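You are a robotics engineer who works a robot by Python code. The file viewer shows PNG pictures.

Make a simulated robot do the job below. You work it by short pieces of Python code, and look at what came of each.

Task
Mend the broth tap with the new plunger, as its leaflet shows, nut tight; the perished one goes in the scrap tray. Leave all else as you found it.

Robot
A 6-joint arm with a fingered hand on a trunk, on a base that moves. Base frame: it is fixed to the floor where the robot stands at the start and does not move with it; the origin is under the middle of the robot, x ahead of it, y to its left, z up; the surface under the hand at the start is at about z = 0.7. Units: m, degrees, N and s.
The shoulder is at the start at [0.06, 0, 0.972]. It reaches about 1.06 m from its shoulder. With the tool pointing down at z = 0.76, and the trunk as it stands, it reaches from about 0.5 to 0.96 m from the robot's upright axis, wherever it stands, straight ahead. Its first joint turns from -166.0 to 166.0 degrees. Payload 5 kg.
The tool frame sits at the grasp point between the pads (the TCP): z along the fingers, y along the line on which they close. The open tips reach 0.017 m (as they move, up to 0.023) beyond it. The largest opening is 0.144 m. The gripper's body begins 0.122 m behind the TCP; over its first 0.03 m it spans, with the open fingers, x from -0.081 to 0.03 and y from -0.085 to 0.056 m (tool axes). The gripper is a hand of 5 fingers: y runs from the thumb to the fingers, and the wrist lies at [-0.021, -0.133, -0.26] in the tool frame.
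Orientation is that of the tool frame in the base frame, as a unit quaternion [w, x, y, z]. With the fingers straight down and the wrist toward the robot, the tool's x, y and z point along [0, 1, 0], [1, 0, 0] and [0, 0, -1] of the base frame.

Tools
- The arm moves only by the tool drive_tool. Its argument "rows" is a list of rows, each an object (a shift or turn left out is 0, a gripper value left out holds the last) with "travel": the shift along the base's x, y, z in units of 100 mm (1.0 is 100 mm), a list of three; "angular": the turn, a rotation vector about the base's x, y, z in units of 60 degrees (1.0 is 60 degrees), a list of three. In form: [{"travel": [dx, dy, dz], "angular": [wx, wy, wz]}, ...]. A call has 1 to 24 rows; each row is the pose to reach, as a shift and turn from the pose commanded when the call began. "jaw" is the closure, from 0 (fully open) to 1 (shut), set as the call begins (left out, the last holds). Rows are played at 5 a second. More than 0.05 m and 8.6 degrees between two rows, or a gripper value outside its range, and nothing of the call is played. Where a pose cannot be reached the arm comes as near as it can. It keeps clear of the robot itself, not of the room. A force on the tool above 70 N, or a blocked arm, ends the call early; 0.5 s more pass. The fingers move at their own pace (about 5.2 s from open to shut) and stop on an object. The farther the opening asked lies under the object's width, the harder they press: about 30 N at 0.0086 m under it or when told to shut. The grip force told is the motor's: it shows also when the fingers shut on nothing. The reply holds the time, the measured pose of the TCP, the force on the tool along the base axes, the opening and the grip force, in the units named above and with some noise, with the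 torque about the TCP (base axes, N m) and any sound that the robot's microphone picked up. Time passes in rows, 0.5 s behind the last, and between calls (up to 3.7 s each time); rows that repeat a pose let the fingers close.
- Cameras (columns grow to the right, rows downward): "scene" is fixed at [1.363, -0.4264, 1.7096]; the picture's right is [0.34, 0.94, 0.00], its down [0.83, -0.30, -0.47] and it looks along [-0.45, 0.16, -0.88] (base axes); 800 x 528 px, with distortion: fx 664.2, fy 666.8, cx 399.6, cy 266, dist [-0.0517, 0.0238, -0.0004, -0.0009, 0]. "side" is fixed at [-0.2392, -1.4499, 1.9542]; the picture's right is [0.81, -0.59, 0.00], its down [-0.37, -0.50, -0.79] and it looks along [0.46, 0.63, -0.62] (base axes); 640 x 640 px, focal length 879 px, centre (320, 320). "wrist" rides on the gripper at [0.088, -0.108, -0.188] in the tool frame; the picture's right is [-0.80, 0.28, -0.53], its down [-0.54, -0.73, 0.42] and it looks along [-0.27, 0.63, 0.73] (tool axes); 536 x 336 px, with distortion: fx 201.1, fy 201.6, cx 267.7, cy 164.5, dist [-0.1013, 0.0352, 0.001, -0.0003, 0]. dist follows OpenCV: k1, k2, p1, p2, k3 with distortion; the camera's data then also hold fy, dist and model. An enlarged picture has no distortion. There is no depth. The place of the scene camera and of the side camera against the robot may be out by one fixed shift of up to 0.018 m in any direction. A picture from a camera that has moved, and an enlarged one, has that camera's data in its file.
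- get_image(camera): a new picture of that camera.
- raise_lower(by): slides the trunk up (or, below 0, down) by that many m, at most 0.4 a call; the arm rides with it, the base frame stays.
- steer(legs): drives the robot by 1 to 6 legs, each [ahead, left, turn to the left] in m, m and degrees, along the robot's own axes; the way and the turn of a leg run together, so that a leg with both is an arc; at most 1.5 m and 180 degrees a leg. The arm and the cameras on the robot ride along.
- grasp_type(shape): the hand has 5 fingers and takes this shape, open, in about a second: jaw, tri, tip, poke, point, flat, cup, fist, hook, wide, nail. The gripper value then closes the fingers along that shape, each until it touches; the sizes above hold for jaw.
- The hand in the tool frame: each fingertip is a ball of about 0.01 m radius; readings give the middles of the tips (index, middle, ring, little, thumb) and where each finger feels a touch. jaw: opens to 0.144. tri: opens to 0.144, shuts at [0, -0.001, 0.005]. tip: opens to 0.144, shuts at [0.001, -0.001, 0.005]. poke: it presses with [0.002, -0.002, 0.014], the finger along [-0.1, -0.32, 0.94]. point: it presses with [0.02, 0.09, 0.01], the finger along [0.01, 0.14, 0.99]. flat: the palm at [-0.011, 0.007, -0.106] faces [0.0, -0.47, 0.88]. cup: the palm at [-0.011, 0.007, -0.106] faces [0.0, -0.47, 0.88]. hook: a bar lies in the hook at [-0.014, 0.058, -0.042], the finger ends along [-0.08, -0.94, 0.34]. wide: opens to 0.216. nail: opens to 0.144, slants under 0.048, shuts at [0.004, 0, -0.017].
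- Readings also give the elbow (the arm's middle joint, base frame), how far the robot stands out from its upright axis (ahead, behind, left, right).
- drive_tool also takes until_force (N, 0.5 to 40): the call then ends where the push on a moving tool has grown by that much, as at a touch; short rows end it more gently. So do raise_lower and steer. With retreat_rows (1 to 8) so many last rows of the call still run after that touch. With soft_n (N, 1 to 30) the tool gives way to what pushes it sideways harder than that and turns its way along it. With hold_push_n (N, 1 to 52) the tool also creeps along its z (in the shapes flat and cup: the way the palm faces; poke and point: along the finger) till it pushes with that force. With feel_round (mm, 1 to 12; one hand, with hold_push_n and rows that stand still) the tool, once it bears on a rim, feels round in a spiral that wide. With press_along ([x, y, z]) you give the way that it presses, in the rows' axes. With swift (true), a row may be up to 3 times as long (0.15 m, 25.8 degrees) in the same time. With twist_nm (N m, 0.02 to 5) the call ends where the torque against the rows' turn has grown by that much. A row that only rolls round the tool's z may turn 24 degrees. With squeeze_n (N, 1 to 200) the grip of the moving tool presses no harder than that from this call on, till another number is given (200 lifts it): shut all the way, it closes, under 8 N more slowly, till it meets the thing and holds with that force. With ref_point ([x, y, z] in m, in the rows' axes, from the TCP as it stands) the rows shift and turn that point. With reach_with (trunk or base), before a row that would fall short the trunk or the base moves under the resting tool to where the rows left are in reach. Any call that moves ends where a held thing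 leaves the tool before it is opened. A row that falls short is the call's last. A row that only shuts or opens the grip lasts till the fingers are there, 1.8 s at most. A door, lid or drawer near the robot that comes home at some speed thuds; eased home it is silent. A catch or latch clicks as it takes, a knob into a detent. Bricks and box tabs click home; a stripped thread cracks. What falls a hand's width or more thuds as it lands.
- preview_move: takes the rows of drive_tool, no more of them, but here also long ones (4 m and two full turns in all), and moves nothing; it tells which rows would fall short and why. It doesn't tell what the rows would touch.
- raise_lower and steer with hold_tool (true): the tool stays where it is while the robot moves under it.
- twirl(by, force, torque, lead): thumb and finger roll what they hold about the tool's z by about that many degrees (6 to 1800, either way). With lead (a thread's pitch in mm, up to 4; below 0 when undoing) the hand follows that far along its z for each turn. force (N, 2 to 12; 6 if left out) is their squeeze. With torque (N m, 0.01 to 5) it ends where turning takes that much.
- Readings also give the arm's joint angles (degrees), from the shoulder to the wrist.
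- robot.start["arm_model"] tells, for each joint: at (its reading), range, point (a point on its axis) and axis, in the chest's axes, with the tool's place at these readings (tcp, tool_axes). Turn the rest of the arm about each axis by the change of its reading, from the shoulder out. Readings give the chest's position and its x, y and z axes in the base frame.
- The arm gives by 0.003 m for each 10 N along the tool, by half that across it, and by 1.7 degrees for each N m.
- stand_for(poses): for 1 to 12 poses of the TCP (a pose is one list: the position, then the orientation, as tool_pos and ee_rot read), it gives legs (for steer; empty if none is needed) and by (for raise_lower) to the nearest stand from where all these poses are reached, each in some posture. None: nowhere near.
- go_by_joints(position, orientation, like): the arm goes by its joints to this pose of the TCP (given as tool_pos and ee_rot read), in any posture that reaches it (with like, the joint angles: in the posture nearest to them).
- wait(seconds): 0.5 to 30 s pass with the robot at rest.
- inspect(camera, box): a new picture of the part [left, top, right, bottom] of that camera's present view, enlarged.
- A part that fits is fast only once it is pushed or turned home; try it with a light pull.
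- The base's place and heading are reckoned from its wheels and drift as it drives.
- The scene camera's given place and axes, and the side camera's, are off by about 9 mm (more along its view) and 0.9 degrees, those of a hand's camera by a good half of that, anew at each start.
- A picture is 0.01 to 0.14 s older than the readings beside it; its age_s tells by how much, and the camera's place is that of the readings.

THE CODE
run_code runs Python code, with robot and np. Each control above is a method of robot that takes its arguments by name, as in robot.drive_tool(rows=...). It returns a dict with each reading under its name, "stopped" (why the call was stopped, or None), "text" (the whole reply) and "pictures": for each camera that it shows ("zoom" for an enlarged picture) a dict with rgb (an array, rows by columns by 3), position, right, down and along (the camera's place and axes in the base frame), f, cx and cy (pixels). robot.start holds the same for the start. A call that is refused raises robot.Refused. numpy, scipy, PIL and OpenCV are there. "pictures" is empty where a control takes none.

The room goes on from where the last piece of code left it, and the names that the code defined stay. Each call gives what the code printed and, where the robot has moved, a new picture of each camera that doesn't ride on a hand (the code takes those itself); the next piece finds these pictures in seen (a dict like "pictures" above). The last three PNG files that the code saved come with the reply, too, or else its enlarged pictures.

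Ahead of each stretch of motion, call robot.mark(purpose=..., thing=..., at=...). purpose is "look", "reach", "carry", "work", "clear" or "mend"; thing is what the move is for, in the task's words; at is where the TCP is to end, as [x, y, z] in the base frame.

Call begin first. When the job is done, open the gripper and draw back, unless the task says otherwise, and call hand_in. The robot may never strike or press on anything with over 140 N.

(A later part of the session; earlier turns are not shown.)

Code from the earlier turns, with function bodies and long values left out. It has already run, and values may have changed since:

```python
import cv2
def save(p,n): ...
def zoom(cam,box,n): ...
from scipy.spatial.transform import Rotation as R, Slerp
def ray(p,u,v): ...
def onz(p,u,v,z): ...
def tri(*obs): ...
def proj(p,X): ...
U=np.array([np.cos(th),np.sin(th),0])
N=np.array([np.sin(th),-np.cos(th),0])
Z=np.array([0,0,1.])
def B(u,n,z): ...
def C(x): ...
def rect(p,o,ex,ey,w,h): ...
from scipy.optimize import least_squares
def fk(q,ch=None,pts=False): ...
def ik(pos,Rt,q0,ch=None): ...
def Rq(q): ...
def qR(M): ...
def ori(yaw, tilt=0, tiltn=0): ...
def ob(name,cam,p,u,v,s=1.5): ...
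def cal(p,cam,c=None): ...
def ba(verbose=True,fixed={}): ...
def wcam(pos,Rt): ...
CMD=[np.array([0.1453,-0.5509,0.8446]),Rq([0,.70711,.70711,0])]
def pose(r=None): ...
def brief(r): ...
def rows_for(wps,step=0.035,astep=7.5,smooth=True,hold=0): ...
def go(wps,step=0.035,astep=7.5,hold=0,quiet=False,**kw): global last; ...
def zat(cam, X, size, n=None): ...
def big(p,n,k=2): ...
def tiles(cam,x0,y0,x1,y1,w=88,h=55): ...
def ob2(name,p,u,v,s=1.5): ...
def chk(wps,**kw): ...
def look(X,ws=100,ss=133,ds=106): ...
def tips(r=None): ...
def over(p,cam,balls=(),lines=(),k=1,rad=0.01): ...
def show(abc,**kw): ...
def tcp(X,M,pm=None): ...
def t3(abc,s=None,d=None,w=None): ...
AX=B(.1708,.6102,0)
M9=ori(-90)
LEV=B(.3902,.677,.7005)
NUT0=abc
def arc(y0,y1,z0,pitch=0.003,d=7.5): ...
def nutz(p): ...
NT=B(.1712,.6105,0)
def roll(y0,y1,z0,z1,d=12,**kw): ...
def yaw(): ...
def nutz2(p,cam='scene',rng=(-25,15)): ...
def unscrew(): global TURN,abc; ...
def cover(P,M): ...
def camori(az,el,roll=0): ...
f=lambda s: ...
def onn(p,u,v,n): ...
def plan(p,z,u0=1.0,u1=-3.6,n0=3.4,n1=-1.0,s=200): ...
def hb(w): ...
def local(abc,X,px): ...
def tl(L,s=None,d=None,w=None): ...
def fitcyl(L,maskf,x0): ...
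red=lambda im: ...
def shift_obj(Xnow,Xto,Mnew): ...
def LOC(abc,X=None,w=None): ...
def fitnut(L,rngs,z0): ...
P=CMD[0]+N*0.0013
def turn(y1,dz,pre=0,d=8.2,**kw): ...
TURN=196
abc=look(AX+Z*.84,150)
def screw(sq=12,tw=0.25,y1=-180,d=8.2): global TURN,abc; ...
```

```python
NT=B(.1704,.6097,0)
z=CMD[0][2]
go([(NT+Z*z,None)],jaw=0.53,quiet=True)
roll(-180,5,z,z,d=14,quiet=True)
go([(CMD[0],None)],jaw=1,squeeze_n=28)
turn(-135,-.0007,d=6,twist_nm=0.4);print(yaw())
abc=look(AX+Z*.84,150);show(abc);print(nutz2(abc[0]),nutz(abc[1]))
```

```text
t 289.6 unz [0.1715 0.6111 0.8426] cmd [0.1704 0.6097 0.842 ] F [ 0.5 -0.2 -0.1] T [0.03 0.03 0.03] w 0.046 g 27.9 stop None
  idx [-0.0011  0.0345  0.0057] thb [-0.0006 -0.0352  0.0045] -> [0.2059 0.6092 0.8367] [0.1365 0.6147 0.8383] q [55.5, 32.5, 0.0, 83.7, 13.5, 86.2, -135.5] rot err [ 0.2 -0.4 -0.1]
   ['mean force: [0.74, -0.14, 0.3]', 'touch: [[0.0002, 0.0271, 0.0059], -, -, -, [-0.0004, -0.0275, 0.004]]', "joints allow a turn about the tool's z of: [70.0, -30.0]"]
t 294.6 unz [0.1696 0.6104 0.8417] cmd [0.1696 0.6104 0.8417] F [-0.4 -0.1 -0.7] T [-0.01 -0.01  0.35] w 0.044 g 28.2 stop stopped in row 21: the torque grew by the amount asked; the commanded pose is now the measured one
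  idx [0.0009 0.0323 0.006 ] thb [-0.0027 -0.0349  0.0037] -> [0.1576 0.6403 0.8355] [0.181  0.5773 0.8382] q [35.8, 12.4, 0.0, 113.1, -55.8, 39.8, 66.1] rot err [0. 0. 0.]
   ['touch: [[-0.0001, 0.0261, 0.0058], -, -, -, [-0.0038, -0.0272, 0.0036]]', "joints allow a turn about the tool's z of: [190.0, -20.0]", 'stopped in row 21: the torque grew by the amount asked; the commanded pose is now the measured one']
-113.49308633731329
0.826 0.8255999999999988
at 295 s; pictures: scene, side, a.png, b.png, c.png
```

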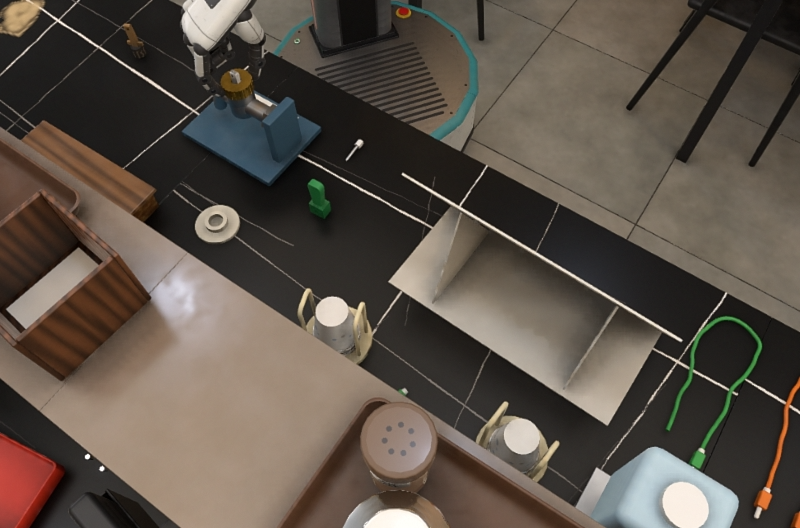

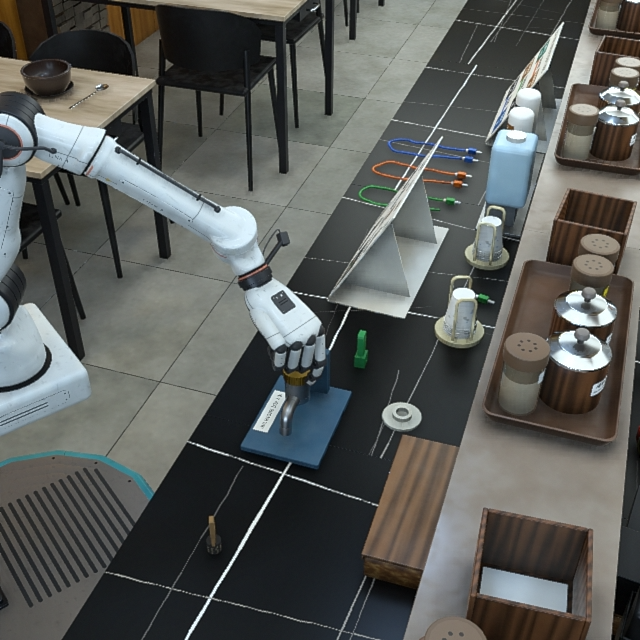

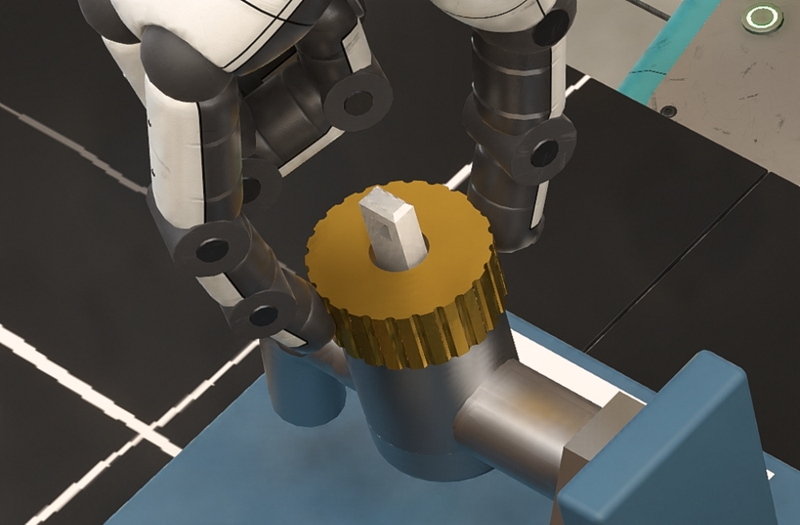

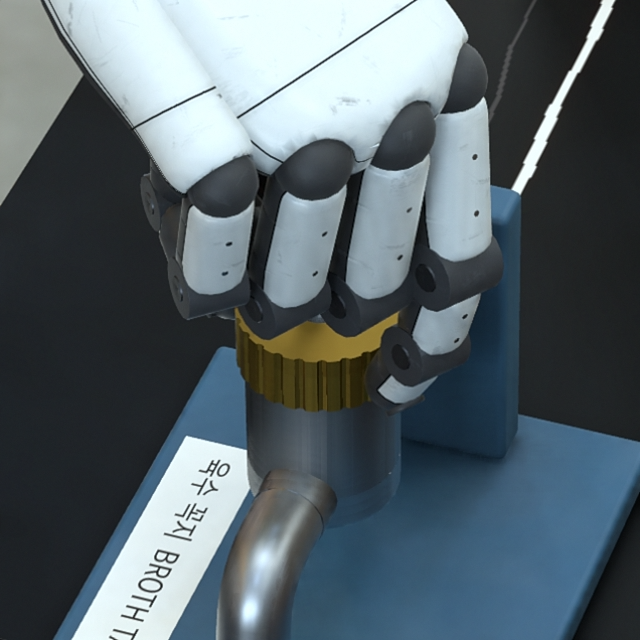

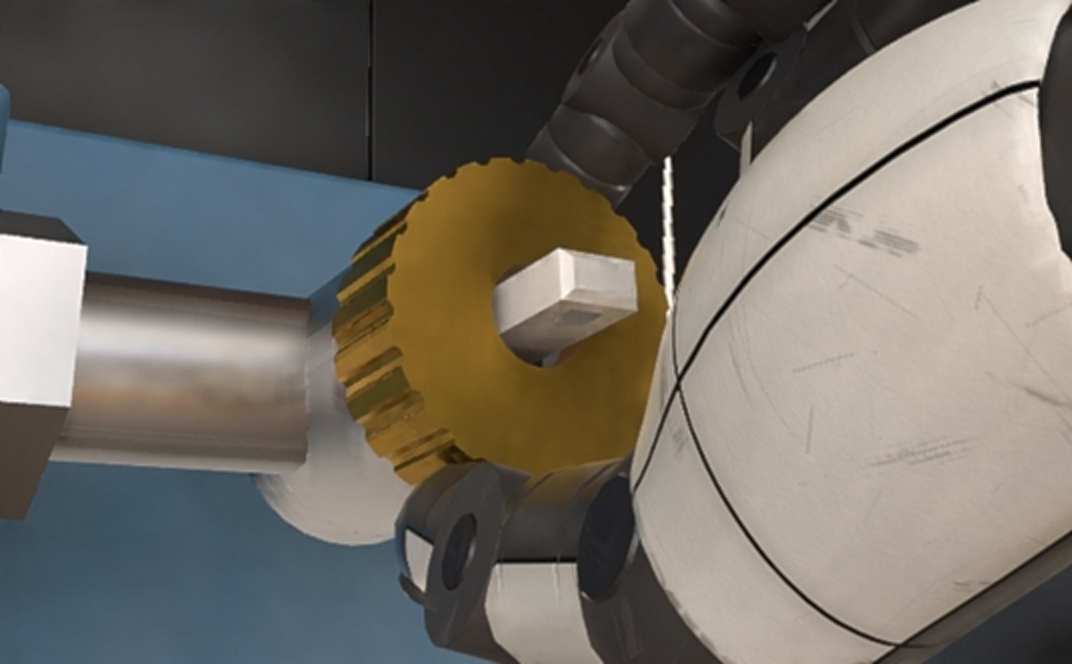

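```python
def phase(p):
    q=cal(p,'scene');q['position']=q['position']+B(.0002,.0003,-.0003);im=np.asarray(p['rgb']).astype(np.float32)[...,0]
    a0=np.arctan2(*(q['position']-AX)[[1,0]]);A=a0+np.radians(np.arange(-45,60,.25));best=[]
    for r_ in (0.0258,.0262,.0266):
        X=AX+Z*.847+r_*np.stack([np.cos(A),np.sin(A),0*A],1);uv=proj(q,X).astype(np.float32)
        s=cv2.remap(im,uv[:,0][None],uv[:,1][None],cv2.INTER_LINEAR)[0];s=s-np.polyval(np.polyfit(A,s,2),A)
        c=(s*np.exp(1j*24*A)).mean();best.append((round(abs(c),1),round(np.degrees(np.angle(c))/24,1)))
    return best
print(phase(NUT0[0]),phase(abc[0]))
turn(yaw()-16,0,d=1.5,twist_nm=0.4);print(yaw())
abc=look(AX+Z*.84,150);show(abc);print(nutz2(abc[0]),phase(abc[0]))
```

```text
[(np.float64(0.4), np.float64(-6.3)), (np.float64(0.3), np.float64(-6.5)), (np.float64(2.1), np.float64(-3.5))] [(np.float64(0.3), np.float64(1.7)), (np.float64(0.1), np.float64(3.2)), (np.float64(3.0), np.float64(2.2))]
t 297.3 unz [0.1694 0.6102 0.8419] cmd [0.1694 0.6102 0.8419] F [-1.3 -0.7  0.4] T [ 0.01 -0.01  0.76] w 0.044 g 28.1 stop stopped in row 6: the torque grew by the amount asked; the commanded pose is now the measured one
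  idx [0.0003 0.0322 0.0054] thb [ 0.0003 -0.0354  0.004 ] -> [0.1533 0.6381 0.8366] [0.1877 0.5799 0.8378] q [34.0, 13.9, 0.0, 111.3, -59.4, 46.6, 72.5] rot err [0. 0. 0.]
   ['touch: [[-0.0007, 0.0262, 0.0059], -, -, -, [-0.0001, -0.0265, 0.0041]]', "joints allow a turn about the tool's z of: [180.0, -30.0]", 'stopped in row 6: the torque grew by the amount asked; the commanded pose is now the measured one']
-120.61408473061738
0.8261 [(np.float64(0.1), np.float64(-1.0)), (np.float64(0.2), np.float64(-4.2)), (np.float64(2.6), np.float64(2.1))]
at 297 s; pictures: scene, side, a.png, b.png, c.png
```

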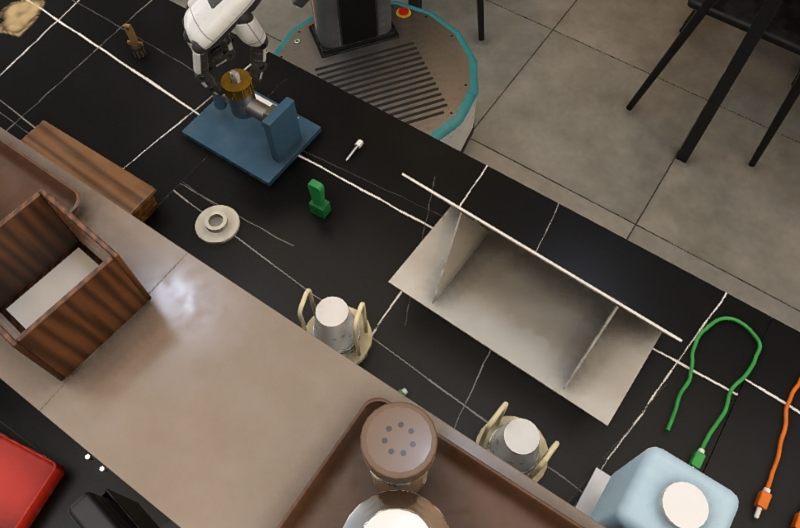

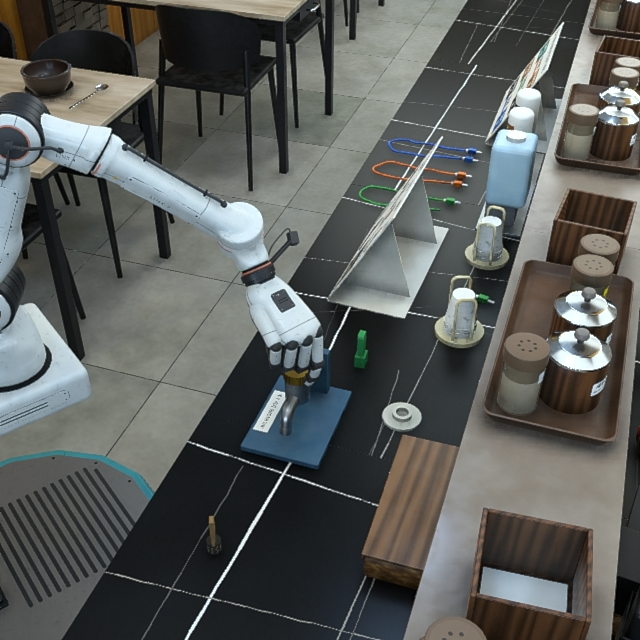

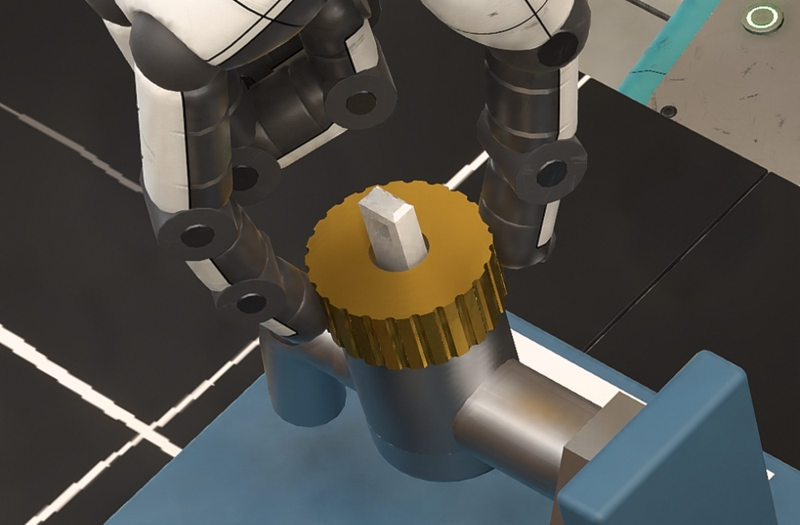

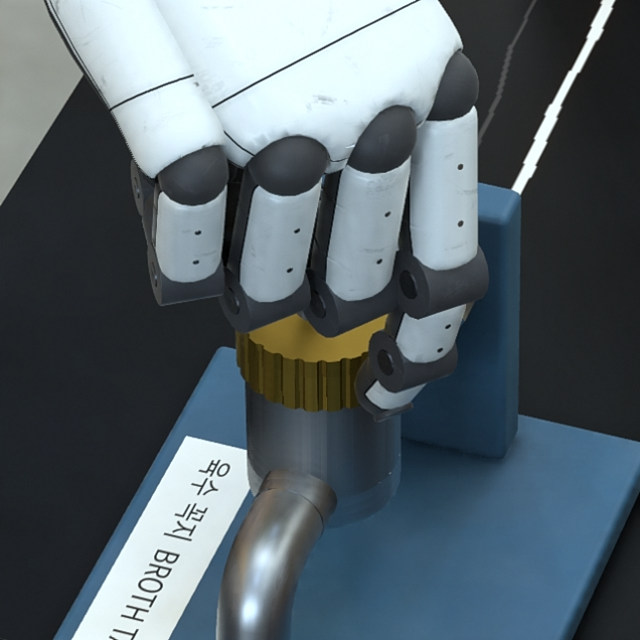

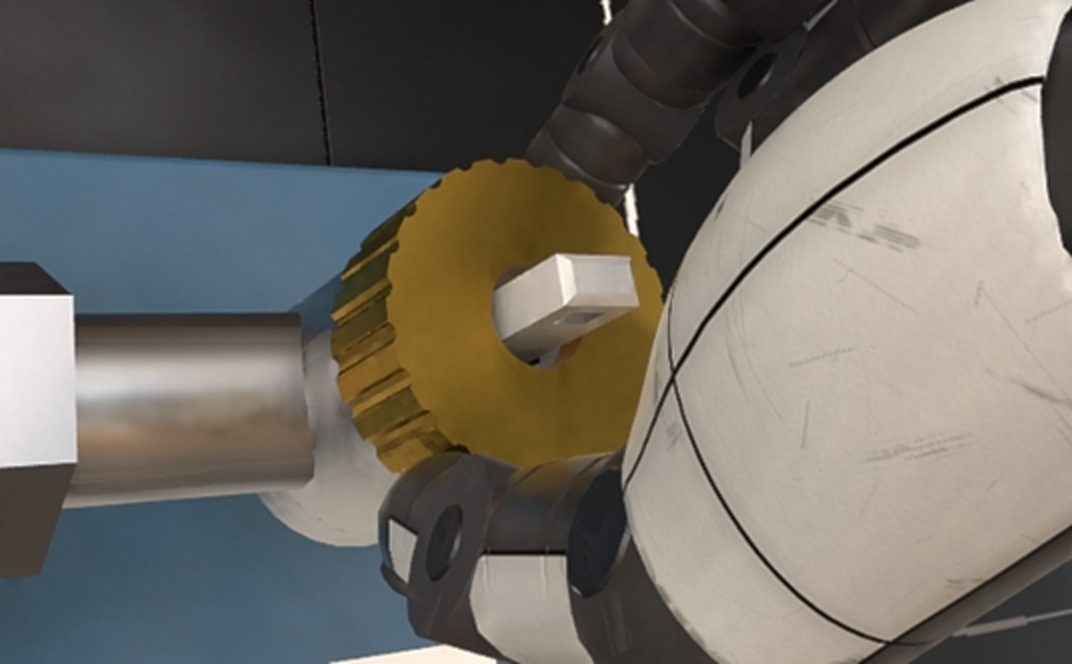

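```python
L=LOC(abc,AX+Z*.847,(537,315))
ST=tl(L,(387,202),None,(600,274))
for q,p1,p2 in ((L[2],hb((567,255)),hb((630,257))),(L[2],hb((563,306)),hb((638,306))),(L[0],(397,222),(360,202))):
    d=C(onz(q,*p1,.867)-onz(q,*p2,.867));print(d,np.degrees(np.arctan2(-d[1],d[0])))
robot.mark(purpose='clear',thing='nut of the broth tap',at=(CMD[0]+Z*0.05).tolist())
go([(CMD[0],None)],jaw=0.53,quiet=True)
P=tcp(LEV+Z*.0655,ori(-88))
robot.mark(purpose='reach',thing='lever of the broth tap',at=P.tolist())
go([(CMD[0]+Z*0.055,None,0.02),(B(.25,.635,.905),ori(-108))],quiet=True) if 0 else None
go([(CMD[0]+Z*0.055,None,0.02),(B(.25,.635,.905),ori(-108)),(B(.365,.67,.875),ori(-92)),(P+Z*0.055,ori(-88)),(P,ori(-88),0.014)])
abc=look(LEV+Z*.04,130);show(abc,balls=tips()[[0,4]])
STEM=(zat('scene',AX+Z*.86,133),zat('side',AX+Z*.86,106))
```

```text
wrist shift [-2.   0.   1.4]
[0.1722 0.6107 0.867 ] [0.0004, 0.0004]
[0.012  0.0002 0.    ] -0.82172751512446
[0.0141 0.0001 0.    ] -0.45886387345244267
[0.014 0.    0.   ] -0.0052786589131444675
t 302.5 unz [0.3914 0.6783 0.7704] cmd [0.3894 0.6775 0.771 ] F [-0.1 -0.8 -0.2] T [0.   0.01 0.03] w 0.067 g 0.1 stop None
  idx [0.0006 0.0439 0.0058] thb [-0.0001 -0.046   0.0049] -> [0.3922 0.7222 0.7644] [0.391  0.6323 0.7657] q [22.8, 36.5, 0.0, 88.1, -49.2, 33.6, 54.5] rot err [ 0.3 -0.  -1.7]
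   ["joints allow a turn about the tool's z of: [80.0, -10.0]"]
at 302 s; pictures: scene, side, a.png, b.png, c.png
```

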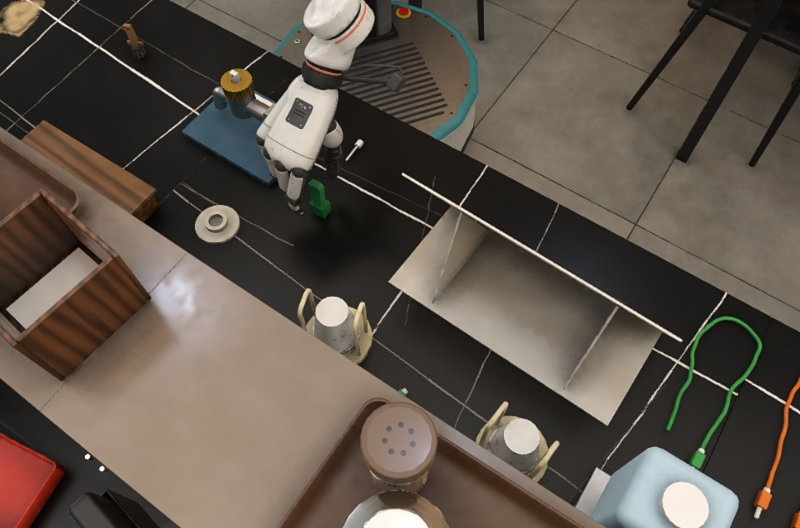

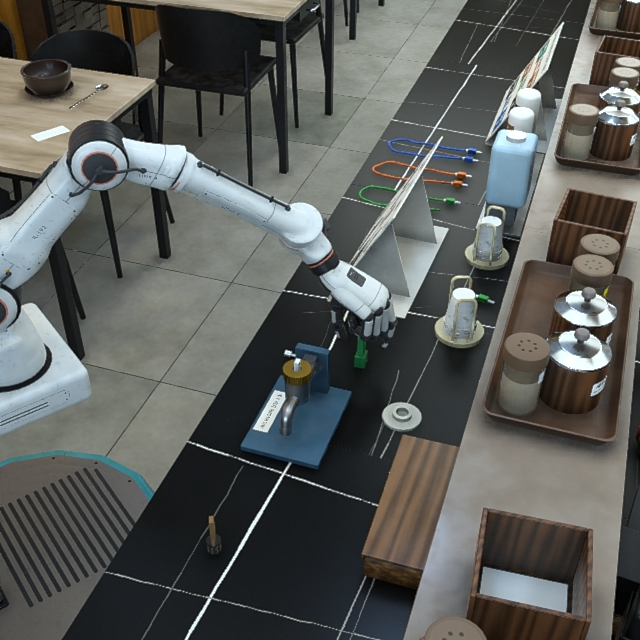

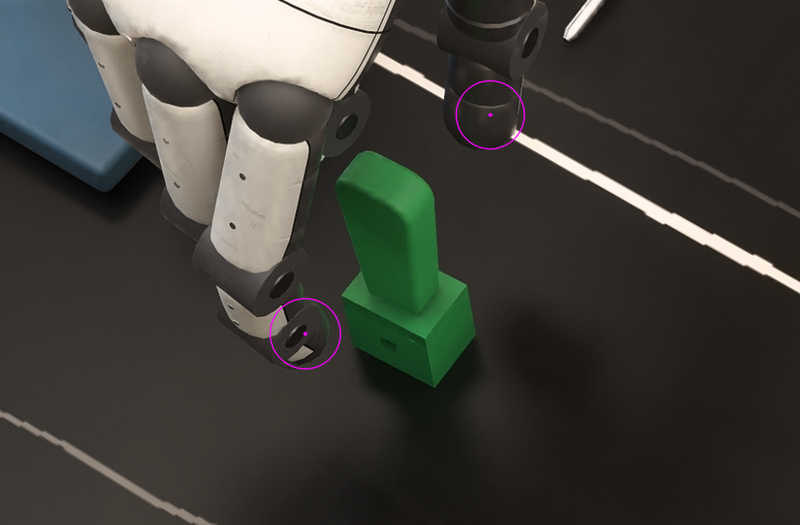

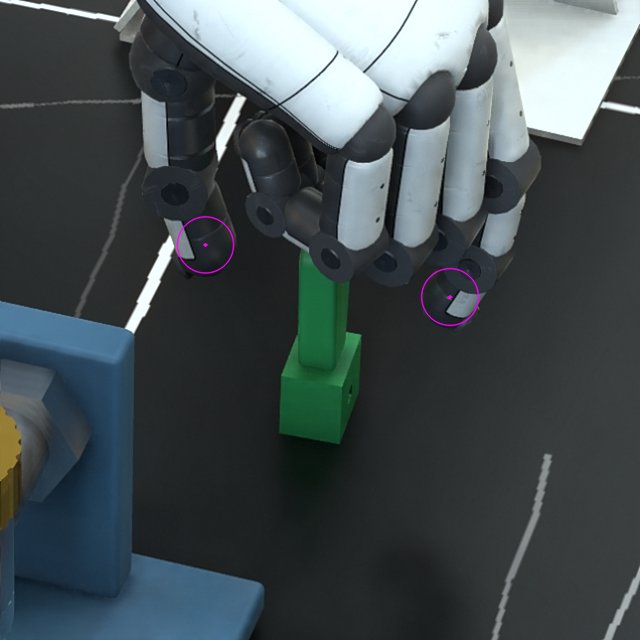

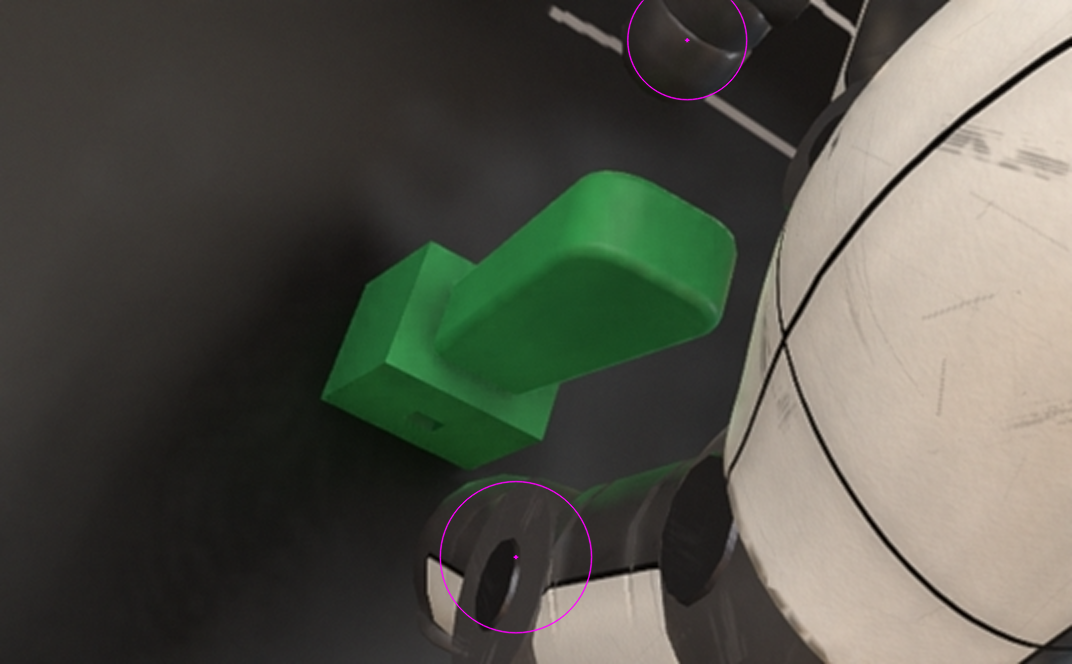

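```python
CMD[1]=ori(-89.6)
go([(CMD[0]+B(-.001,0,0),ori(-88.5))],jaw=1,squeeze_n=16,hold=13)
P=B(.1712,.6125,.946)
robot.mark(purpose='carry',thing='lever of the broth tap',at=B(.1712,.6125,.917).tolist())
go([(CMD[0]+Z*0.04,None,0.015),(B(.375,.675,.87),M9),(B(.32,.66,.94),M9),(B(.22,.628,.965),M9),(P+Z*0.012,M9),(P,M9,0.007)],step=0.03,hold=1)
abc=look(AX+Z*.875,110);show(abc)
```

```text
t 305.7 unz [0.3897 0.6773 0.77  ] cmd [0.3884 0.6775 0.771 ] F [ 0.1 -0.7 -0.7] T [0.02 0.01 0.02] w 0.006 g 16.6 stop None
  idx [0.0022 0.0103 0.0068] thb [ 0.     -0.0189  0.0043] -> [0.3921 0.6875 0.7632] [0.3892 0.6583 0.7657] q [23.1, 36.3, 0.0, 88.4, -48.3, 32.7, 53.1] rot err [ 0.1 -0.1 -0.1]
   ['mean force: [0.11, -0.11, -0.08]', 'touch: [[0.0012, 0.003, 0.0056], -, -, -, [0.0002, -0.0114, 0.0035]]', "joints allow a turn about the tool's z of: [80.0, -10.0]"]
t 309.3 unz [0.1729 0.6131 0.9451] cmd [0.1712 0.6125 0.946 ] F [-0.2  0.3 -1.8] T [ 0.01 -0.03  0.03] w 0.0057 g 16.2 stop None
  idx [0.0041 0.0095 0.0074] thb [ 0.0022 -0.0186  0.0035] -> [0.177  0.6226 0.9377] [0.1751 0.5945 0.9416] q [41.9, 3.5, 0.0, 108.3, -24.2, 38.0, 12.7] rot err [ 0.1 -0.2  0.1]
   ['touch: [[0.0046, 0.0034, 0.0063], -, -, -, [0.0029, -0.0115, 0.0046]]', "joints allow a turn about the tool's z of: [130.0, -120.0]"]
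at 309 s; pictures: scene, side, a.png, b.png, c.png
```

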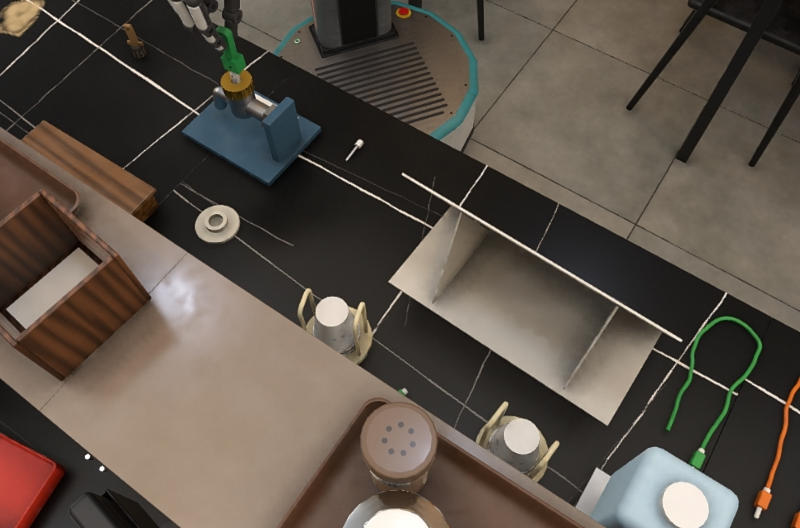

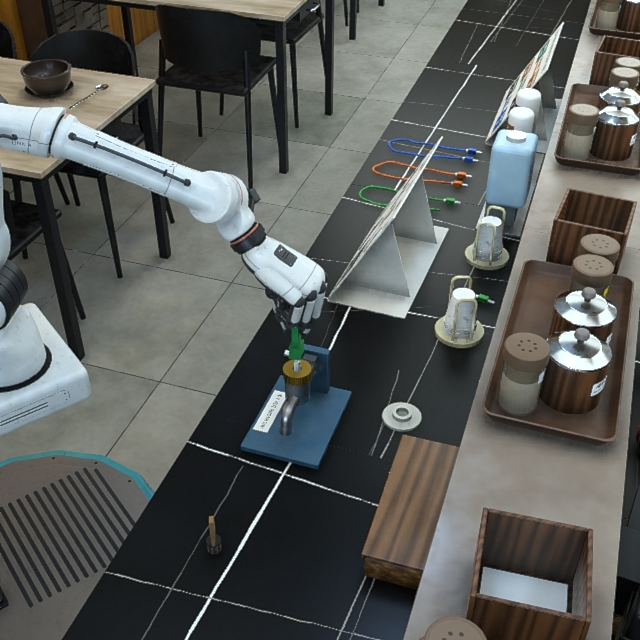

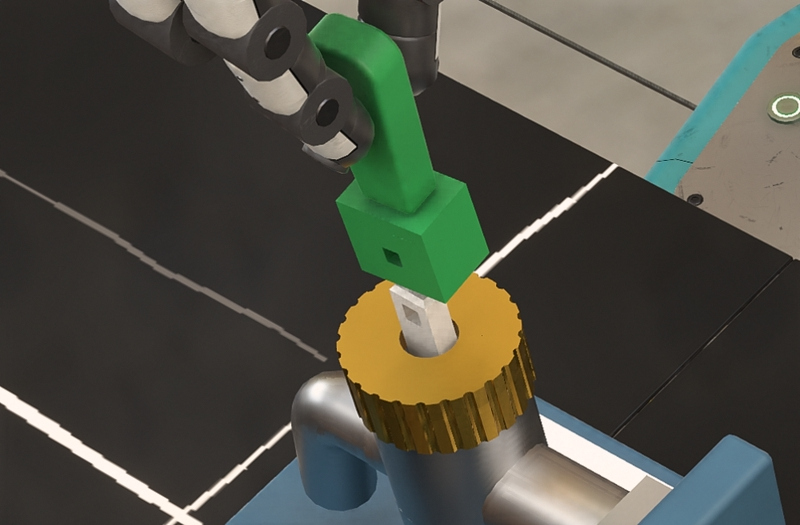

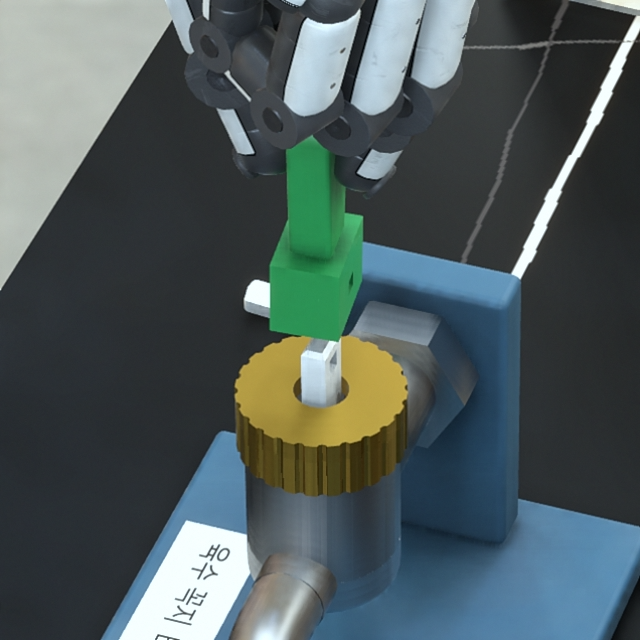

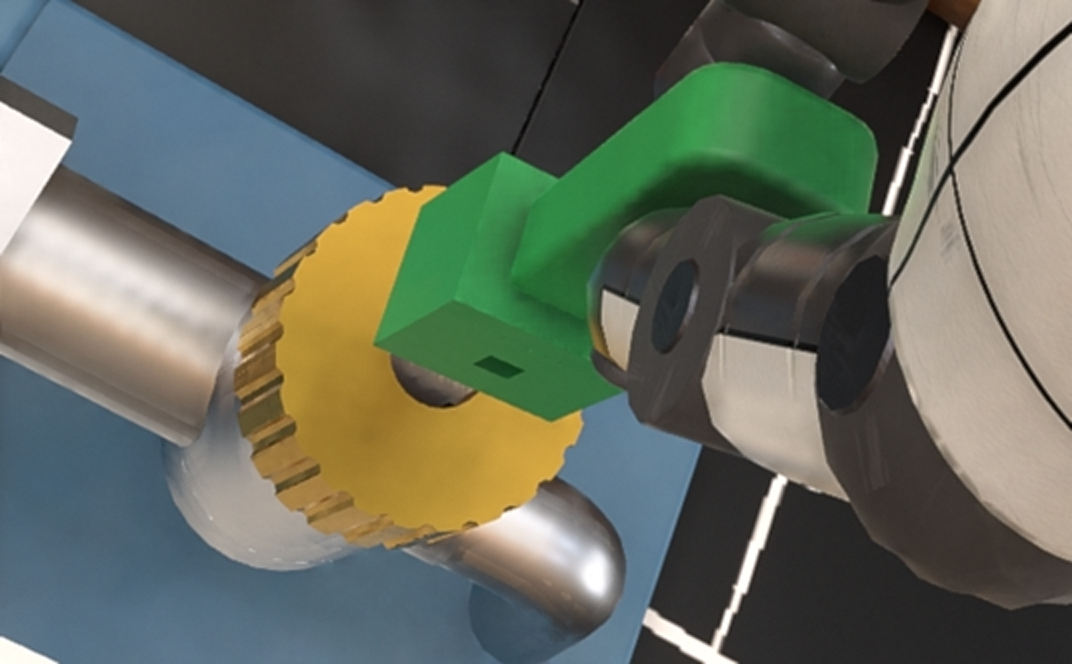

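```python
def fitbox(L,obs,z0):
    cor=lambda k:np.array([.015*(1 if k[0]=='+' else -1),.011*(1 if k[1]=='+' else -1),.0262*(k[2]=='t')])
    def f(x):
        Rm=R.from_rotvec(x[3:6]).as_matrix();r=[]
        for i,ob_ in enumerate(obs):
            for k,uv in ob_.items():
                X=x[:3]+Rm@B(*cor(k));e=proj(L[i],X)[0]-np.array(hb(uv) if i==2 else uv)
                r.append(e+(x[6:8] if i==2 else 0))
        return np.r_[np.ravel(r),x[6:8]/8]
    s=least_squares(f,np.r_[AX+Z*z0,np.zeros(5)],x_scale=[.001]*3+[.02]*3+[1,1]);Rm=R.from_rotvec(s.x[3:6]).as_matrix()
    d=C(Rm@U);print('base',C(s.x[:3]),'lean',np.degrees(C(Rm@Z)[:2]).round(1),'yaw',np.degrees(np.arctan2(-d[1],d[0])).round(1),'res',abs(s.fun).max().round(1));return s.x[:3],Rm
L=LOC(abc)
bx,bR=fitbox(L,[{'++t':(421,235),'++b':(445,304),'+-t':(467,184),'+-b':(490,253),'-+t':(335,201),'-+b':(362,269)},
 {'++t':(363,216),'++b':(362,280),'-+t':(340,276),'-+b':(339,338),'--t':(270,267),'--b':(270,329)},
 {'++t':(503,151),'++b':(422,207),'+-t':(454,301),'+-b':(374,344),'--b':(551,422)}],.875)
ST=tl(L,None,(321,344),None) if 0 else None
c1=tl(L,(389,291),(326,363));print('stem top from corner',C(c1+B(.007,-.004,.0015)))
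print(C(onz(L[1],321,344,.867)))
```

```text
base [0.1755 0.6073 0.8766] lean [-1.6  1.3] yaw 5.3 res 2.3
[0.1637 0.6144 0.8637] [0.0003, 0.0003]
stem top from corner [0.1707 0.6104 0.8652]
[0.1681 0.6114 0.867 ]
at 309 s; pictures: none, as the robot has not moved
```

```python
Mi=bR.T@CMD[1];STC=B(.1709,.6103,0)
go([(shift_obj(bx,STC+Z*.869,Mi),Mi)],step=0.004,astep=2,hold=1)
abc=look(AX+Z*.875,110);show(abc)
```

```text
t 310.3 unz [0.1691 0.615  0.9376] cmd [0.1682 0.6136 0.9386] F [ 0.8 -0.5 -0.5] T [0.02 0.03 0.  ] w 0.0057 g 16.3 stop None
  idx [0.0041 0.0095 0.0074] thb [ 0.0022 -0.0186  0.0035] -> [0.1721 0.625  0.9303] [0.1728 0.5968 0.9336] q [39.7, 3.9, 0.0, 109.2, -35.4, 38.8, 26.8] rot err [ 0.1 -0.3  0.3]
   ['touch: [[0.0041, 0.0027, 0.0059], -, -, -, [0.0028, -0.0108, 0.0039]]', "joints allow a turn about the tool's z of: [130.0, -10.0]"]
at 310 s; pictures: scene, side, a.png, b.png, c.png
```

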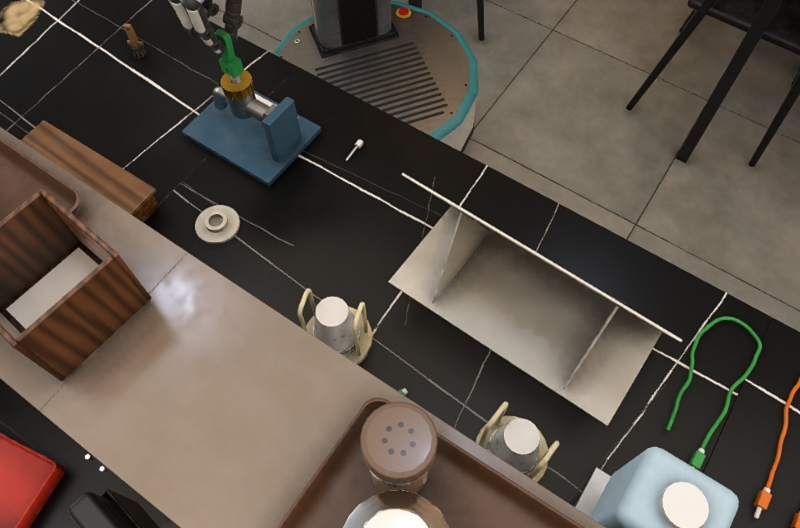

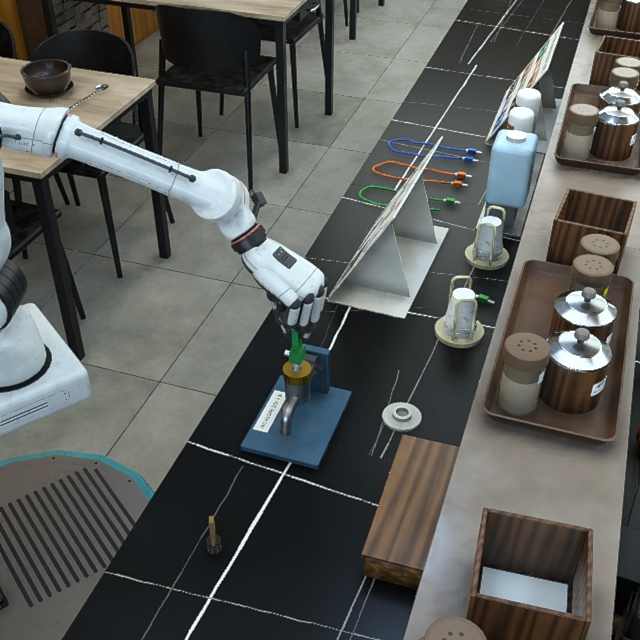

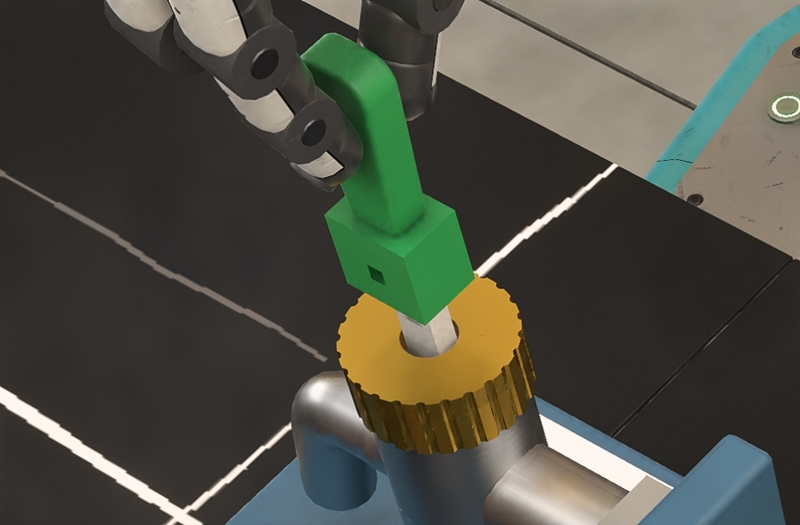

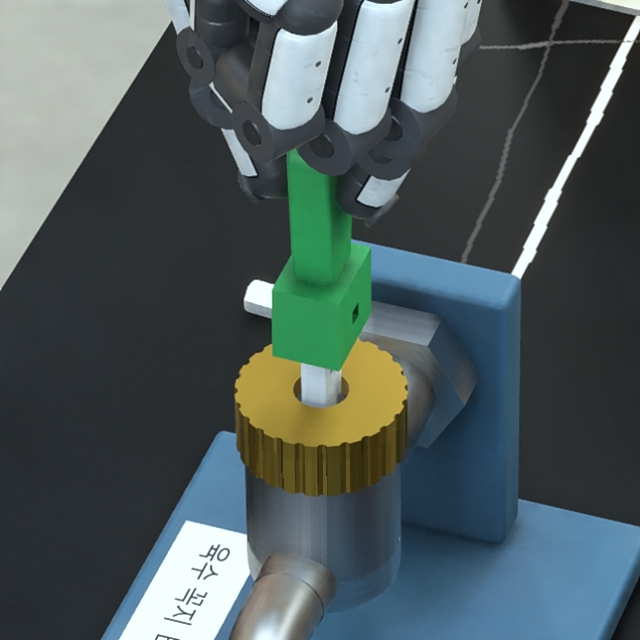

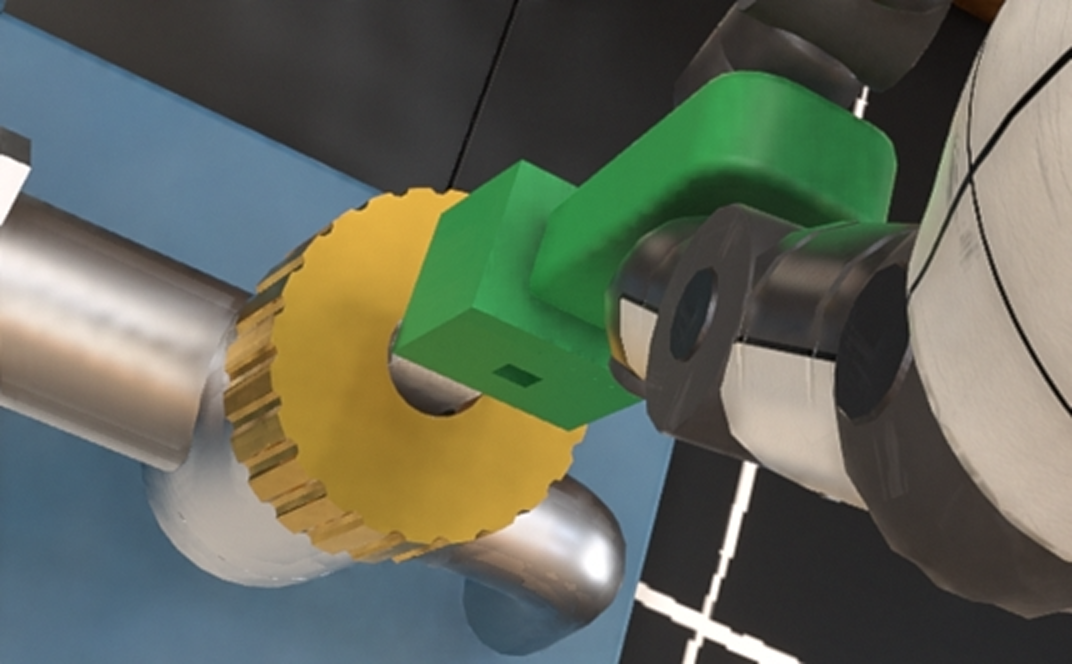

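```python
L=LOC(abc)
bx,bR=fitbox(L,[{'++t':(404,258),'++b':(425,325),'+-t':(454,210),'+-b':(475,277),'-+t':(324,215),'-+b':(347,283)},
 {'++t':(372,249),'++b':(371,312),'-+t':(339,305),'-+b':(341,370),'--t':(271,290),'--b':(273,355)},
 {'++t':(522,159),'++b':(441,215),'+-t':(473,308),'+-b':(393,352),'--b':(571,431)}],.869)
e=STC-bx;e[2]=0;print(C(e))
if np.linalg.norm(e)<0.0015:
    P=CMD[0]+e
    go([(P-Z*0.001,None),(P-Z*0.028,None)],step=0.002,until_force=7)
    abc=look(AX+Z*.875,110);show(abc)
```

```text
base [0.1707 0.6108 0.8692] lean [0.1 0.6] yaw 0.1 res 2.2
[ 0.0002 -0.0005  0.    ]
t 314.0 unz [0.1699 0.6145 0.9155] cmd [0.1699 0.6145 0.9155] F [-1.   1.   2.2] T [-0.03 -0.02 -0.01] w 0.0065 g 15.9 stop stopped in row 15: the force on the tool changed by as much as was asked; the commanded pose now lies on the row's line, as far along as the tool got
  idx [0.0041 0.0099 0.0059] thb [ 0.0027 -0.0196  0.0034] -> [0.1729 0.6248 0.9097] [0.1741 0.5952 0.9116] q [39.6, 5.0, 0.0, 111.3, -36.9, 35.4, 30.6] rot err [0. 0. 0.]
   ['touch: [[0.0035, 0.0026, 0.0057], -, -, -, [0.003, -0.0107, 0.0036]]', "joints allow a turn about the tool's z of: [130.0, -10.0]", "stopped in row 15: the force on the tool changed by as much as was asked; the commanded pose now lies on the row's line, as far along as the tool got"]
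at 314 s; pictures: scene, side, a.png, b.png, c.png
```

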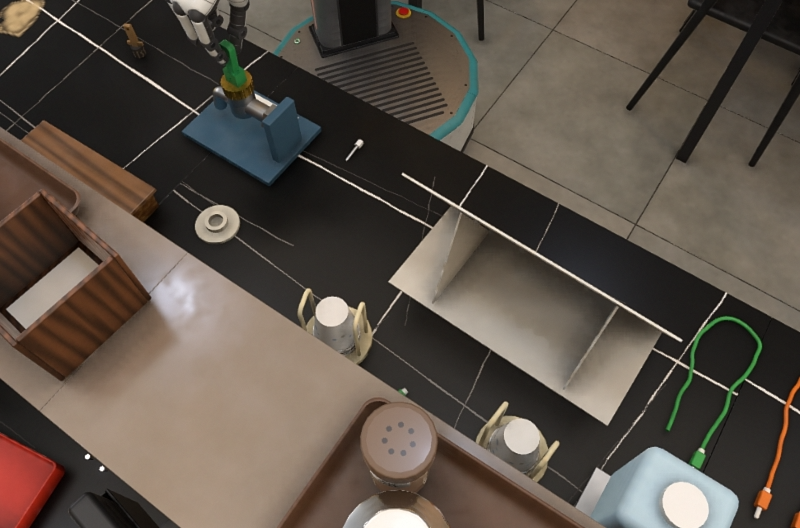

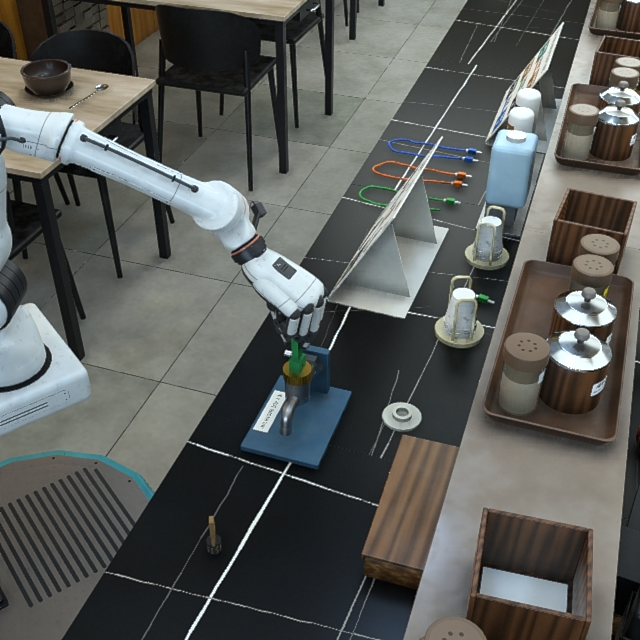

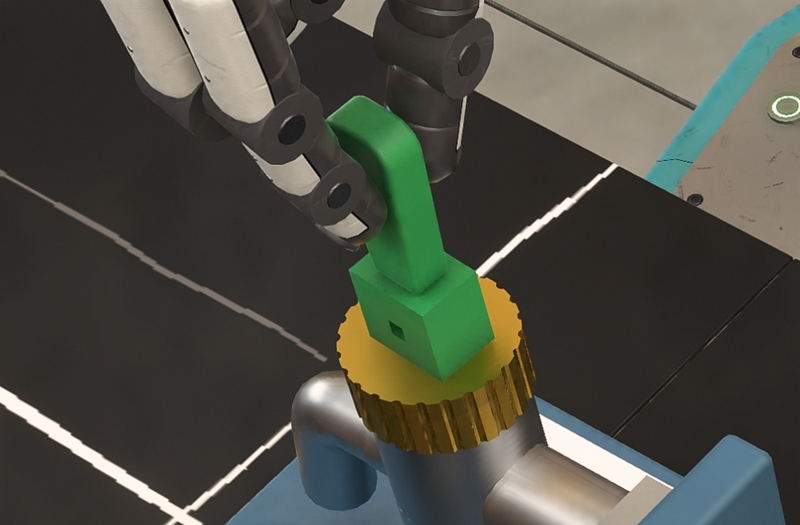

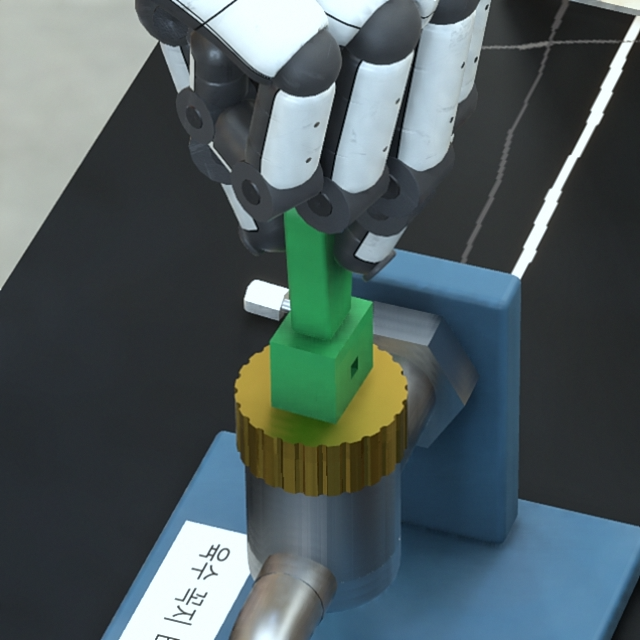

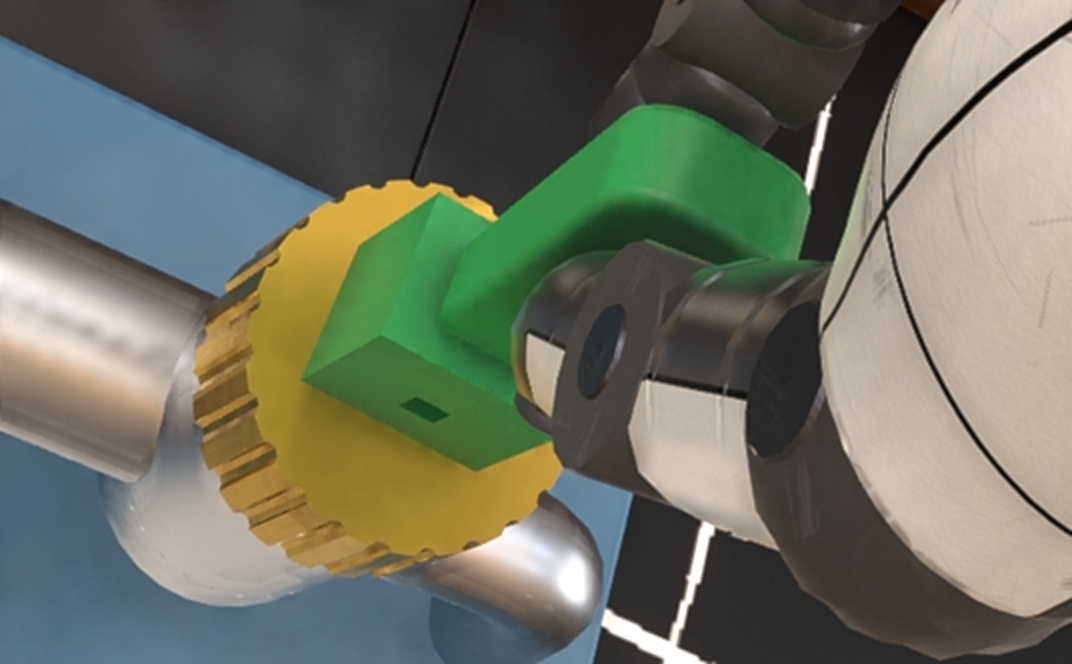

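```python
L=LOC(abc)
bx,bR=fitbox(L,[{'++t':(423,317),'++b':(443,381),'+-t':(475,272),'+-b':(494,336),'-+t':(347,270),'-+b':(369,335)},
 {'++t':(373,301),'++b':(373,364),'-+t':(336,357),'-+b':(337,422),'--t':(270,341),'--b':(272,405)},
 {'++t':(439,192),'++b':(360,245),'+-t':(382,334),'+-b':(303,379),'--b':(477,472)}],.847)
pp=look(B(.36,.535,.705),88,90,80);show(pp)
```

```text
base [0.1718 0.6104 0.8469] lean [0.2 0.1] yaw -3.2 res 1.4
at 314 s; pictures: a.png, b.png, c.png
```

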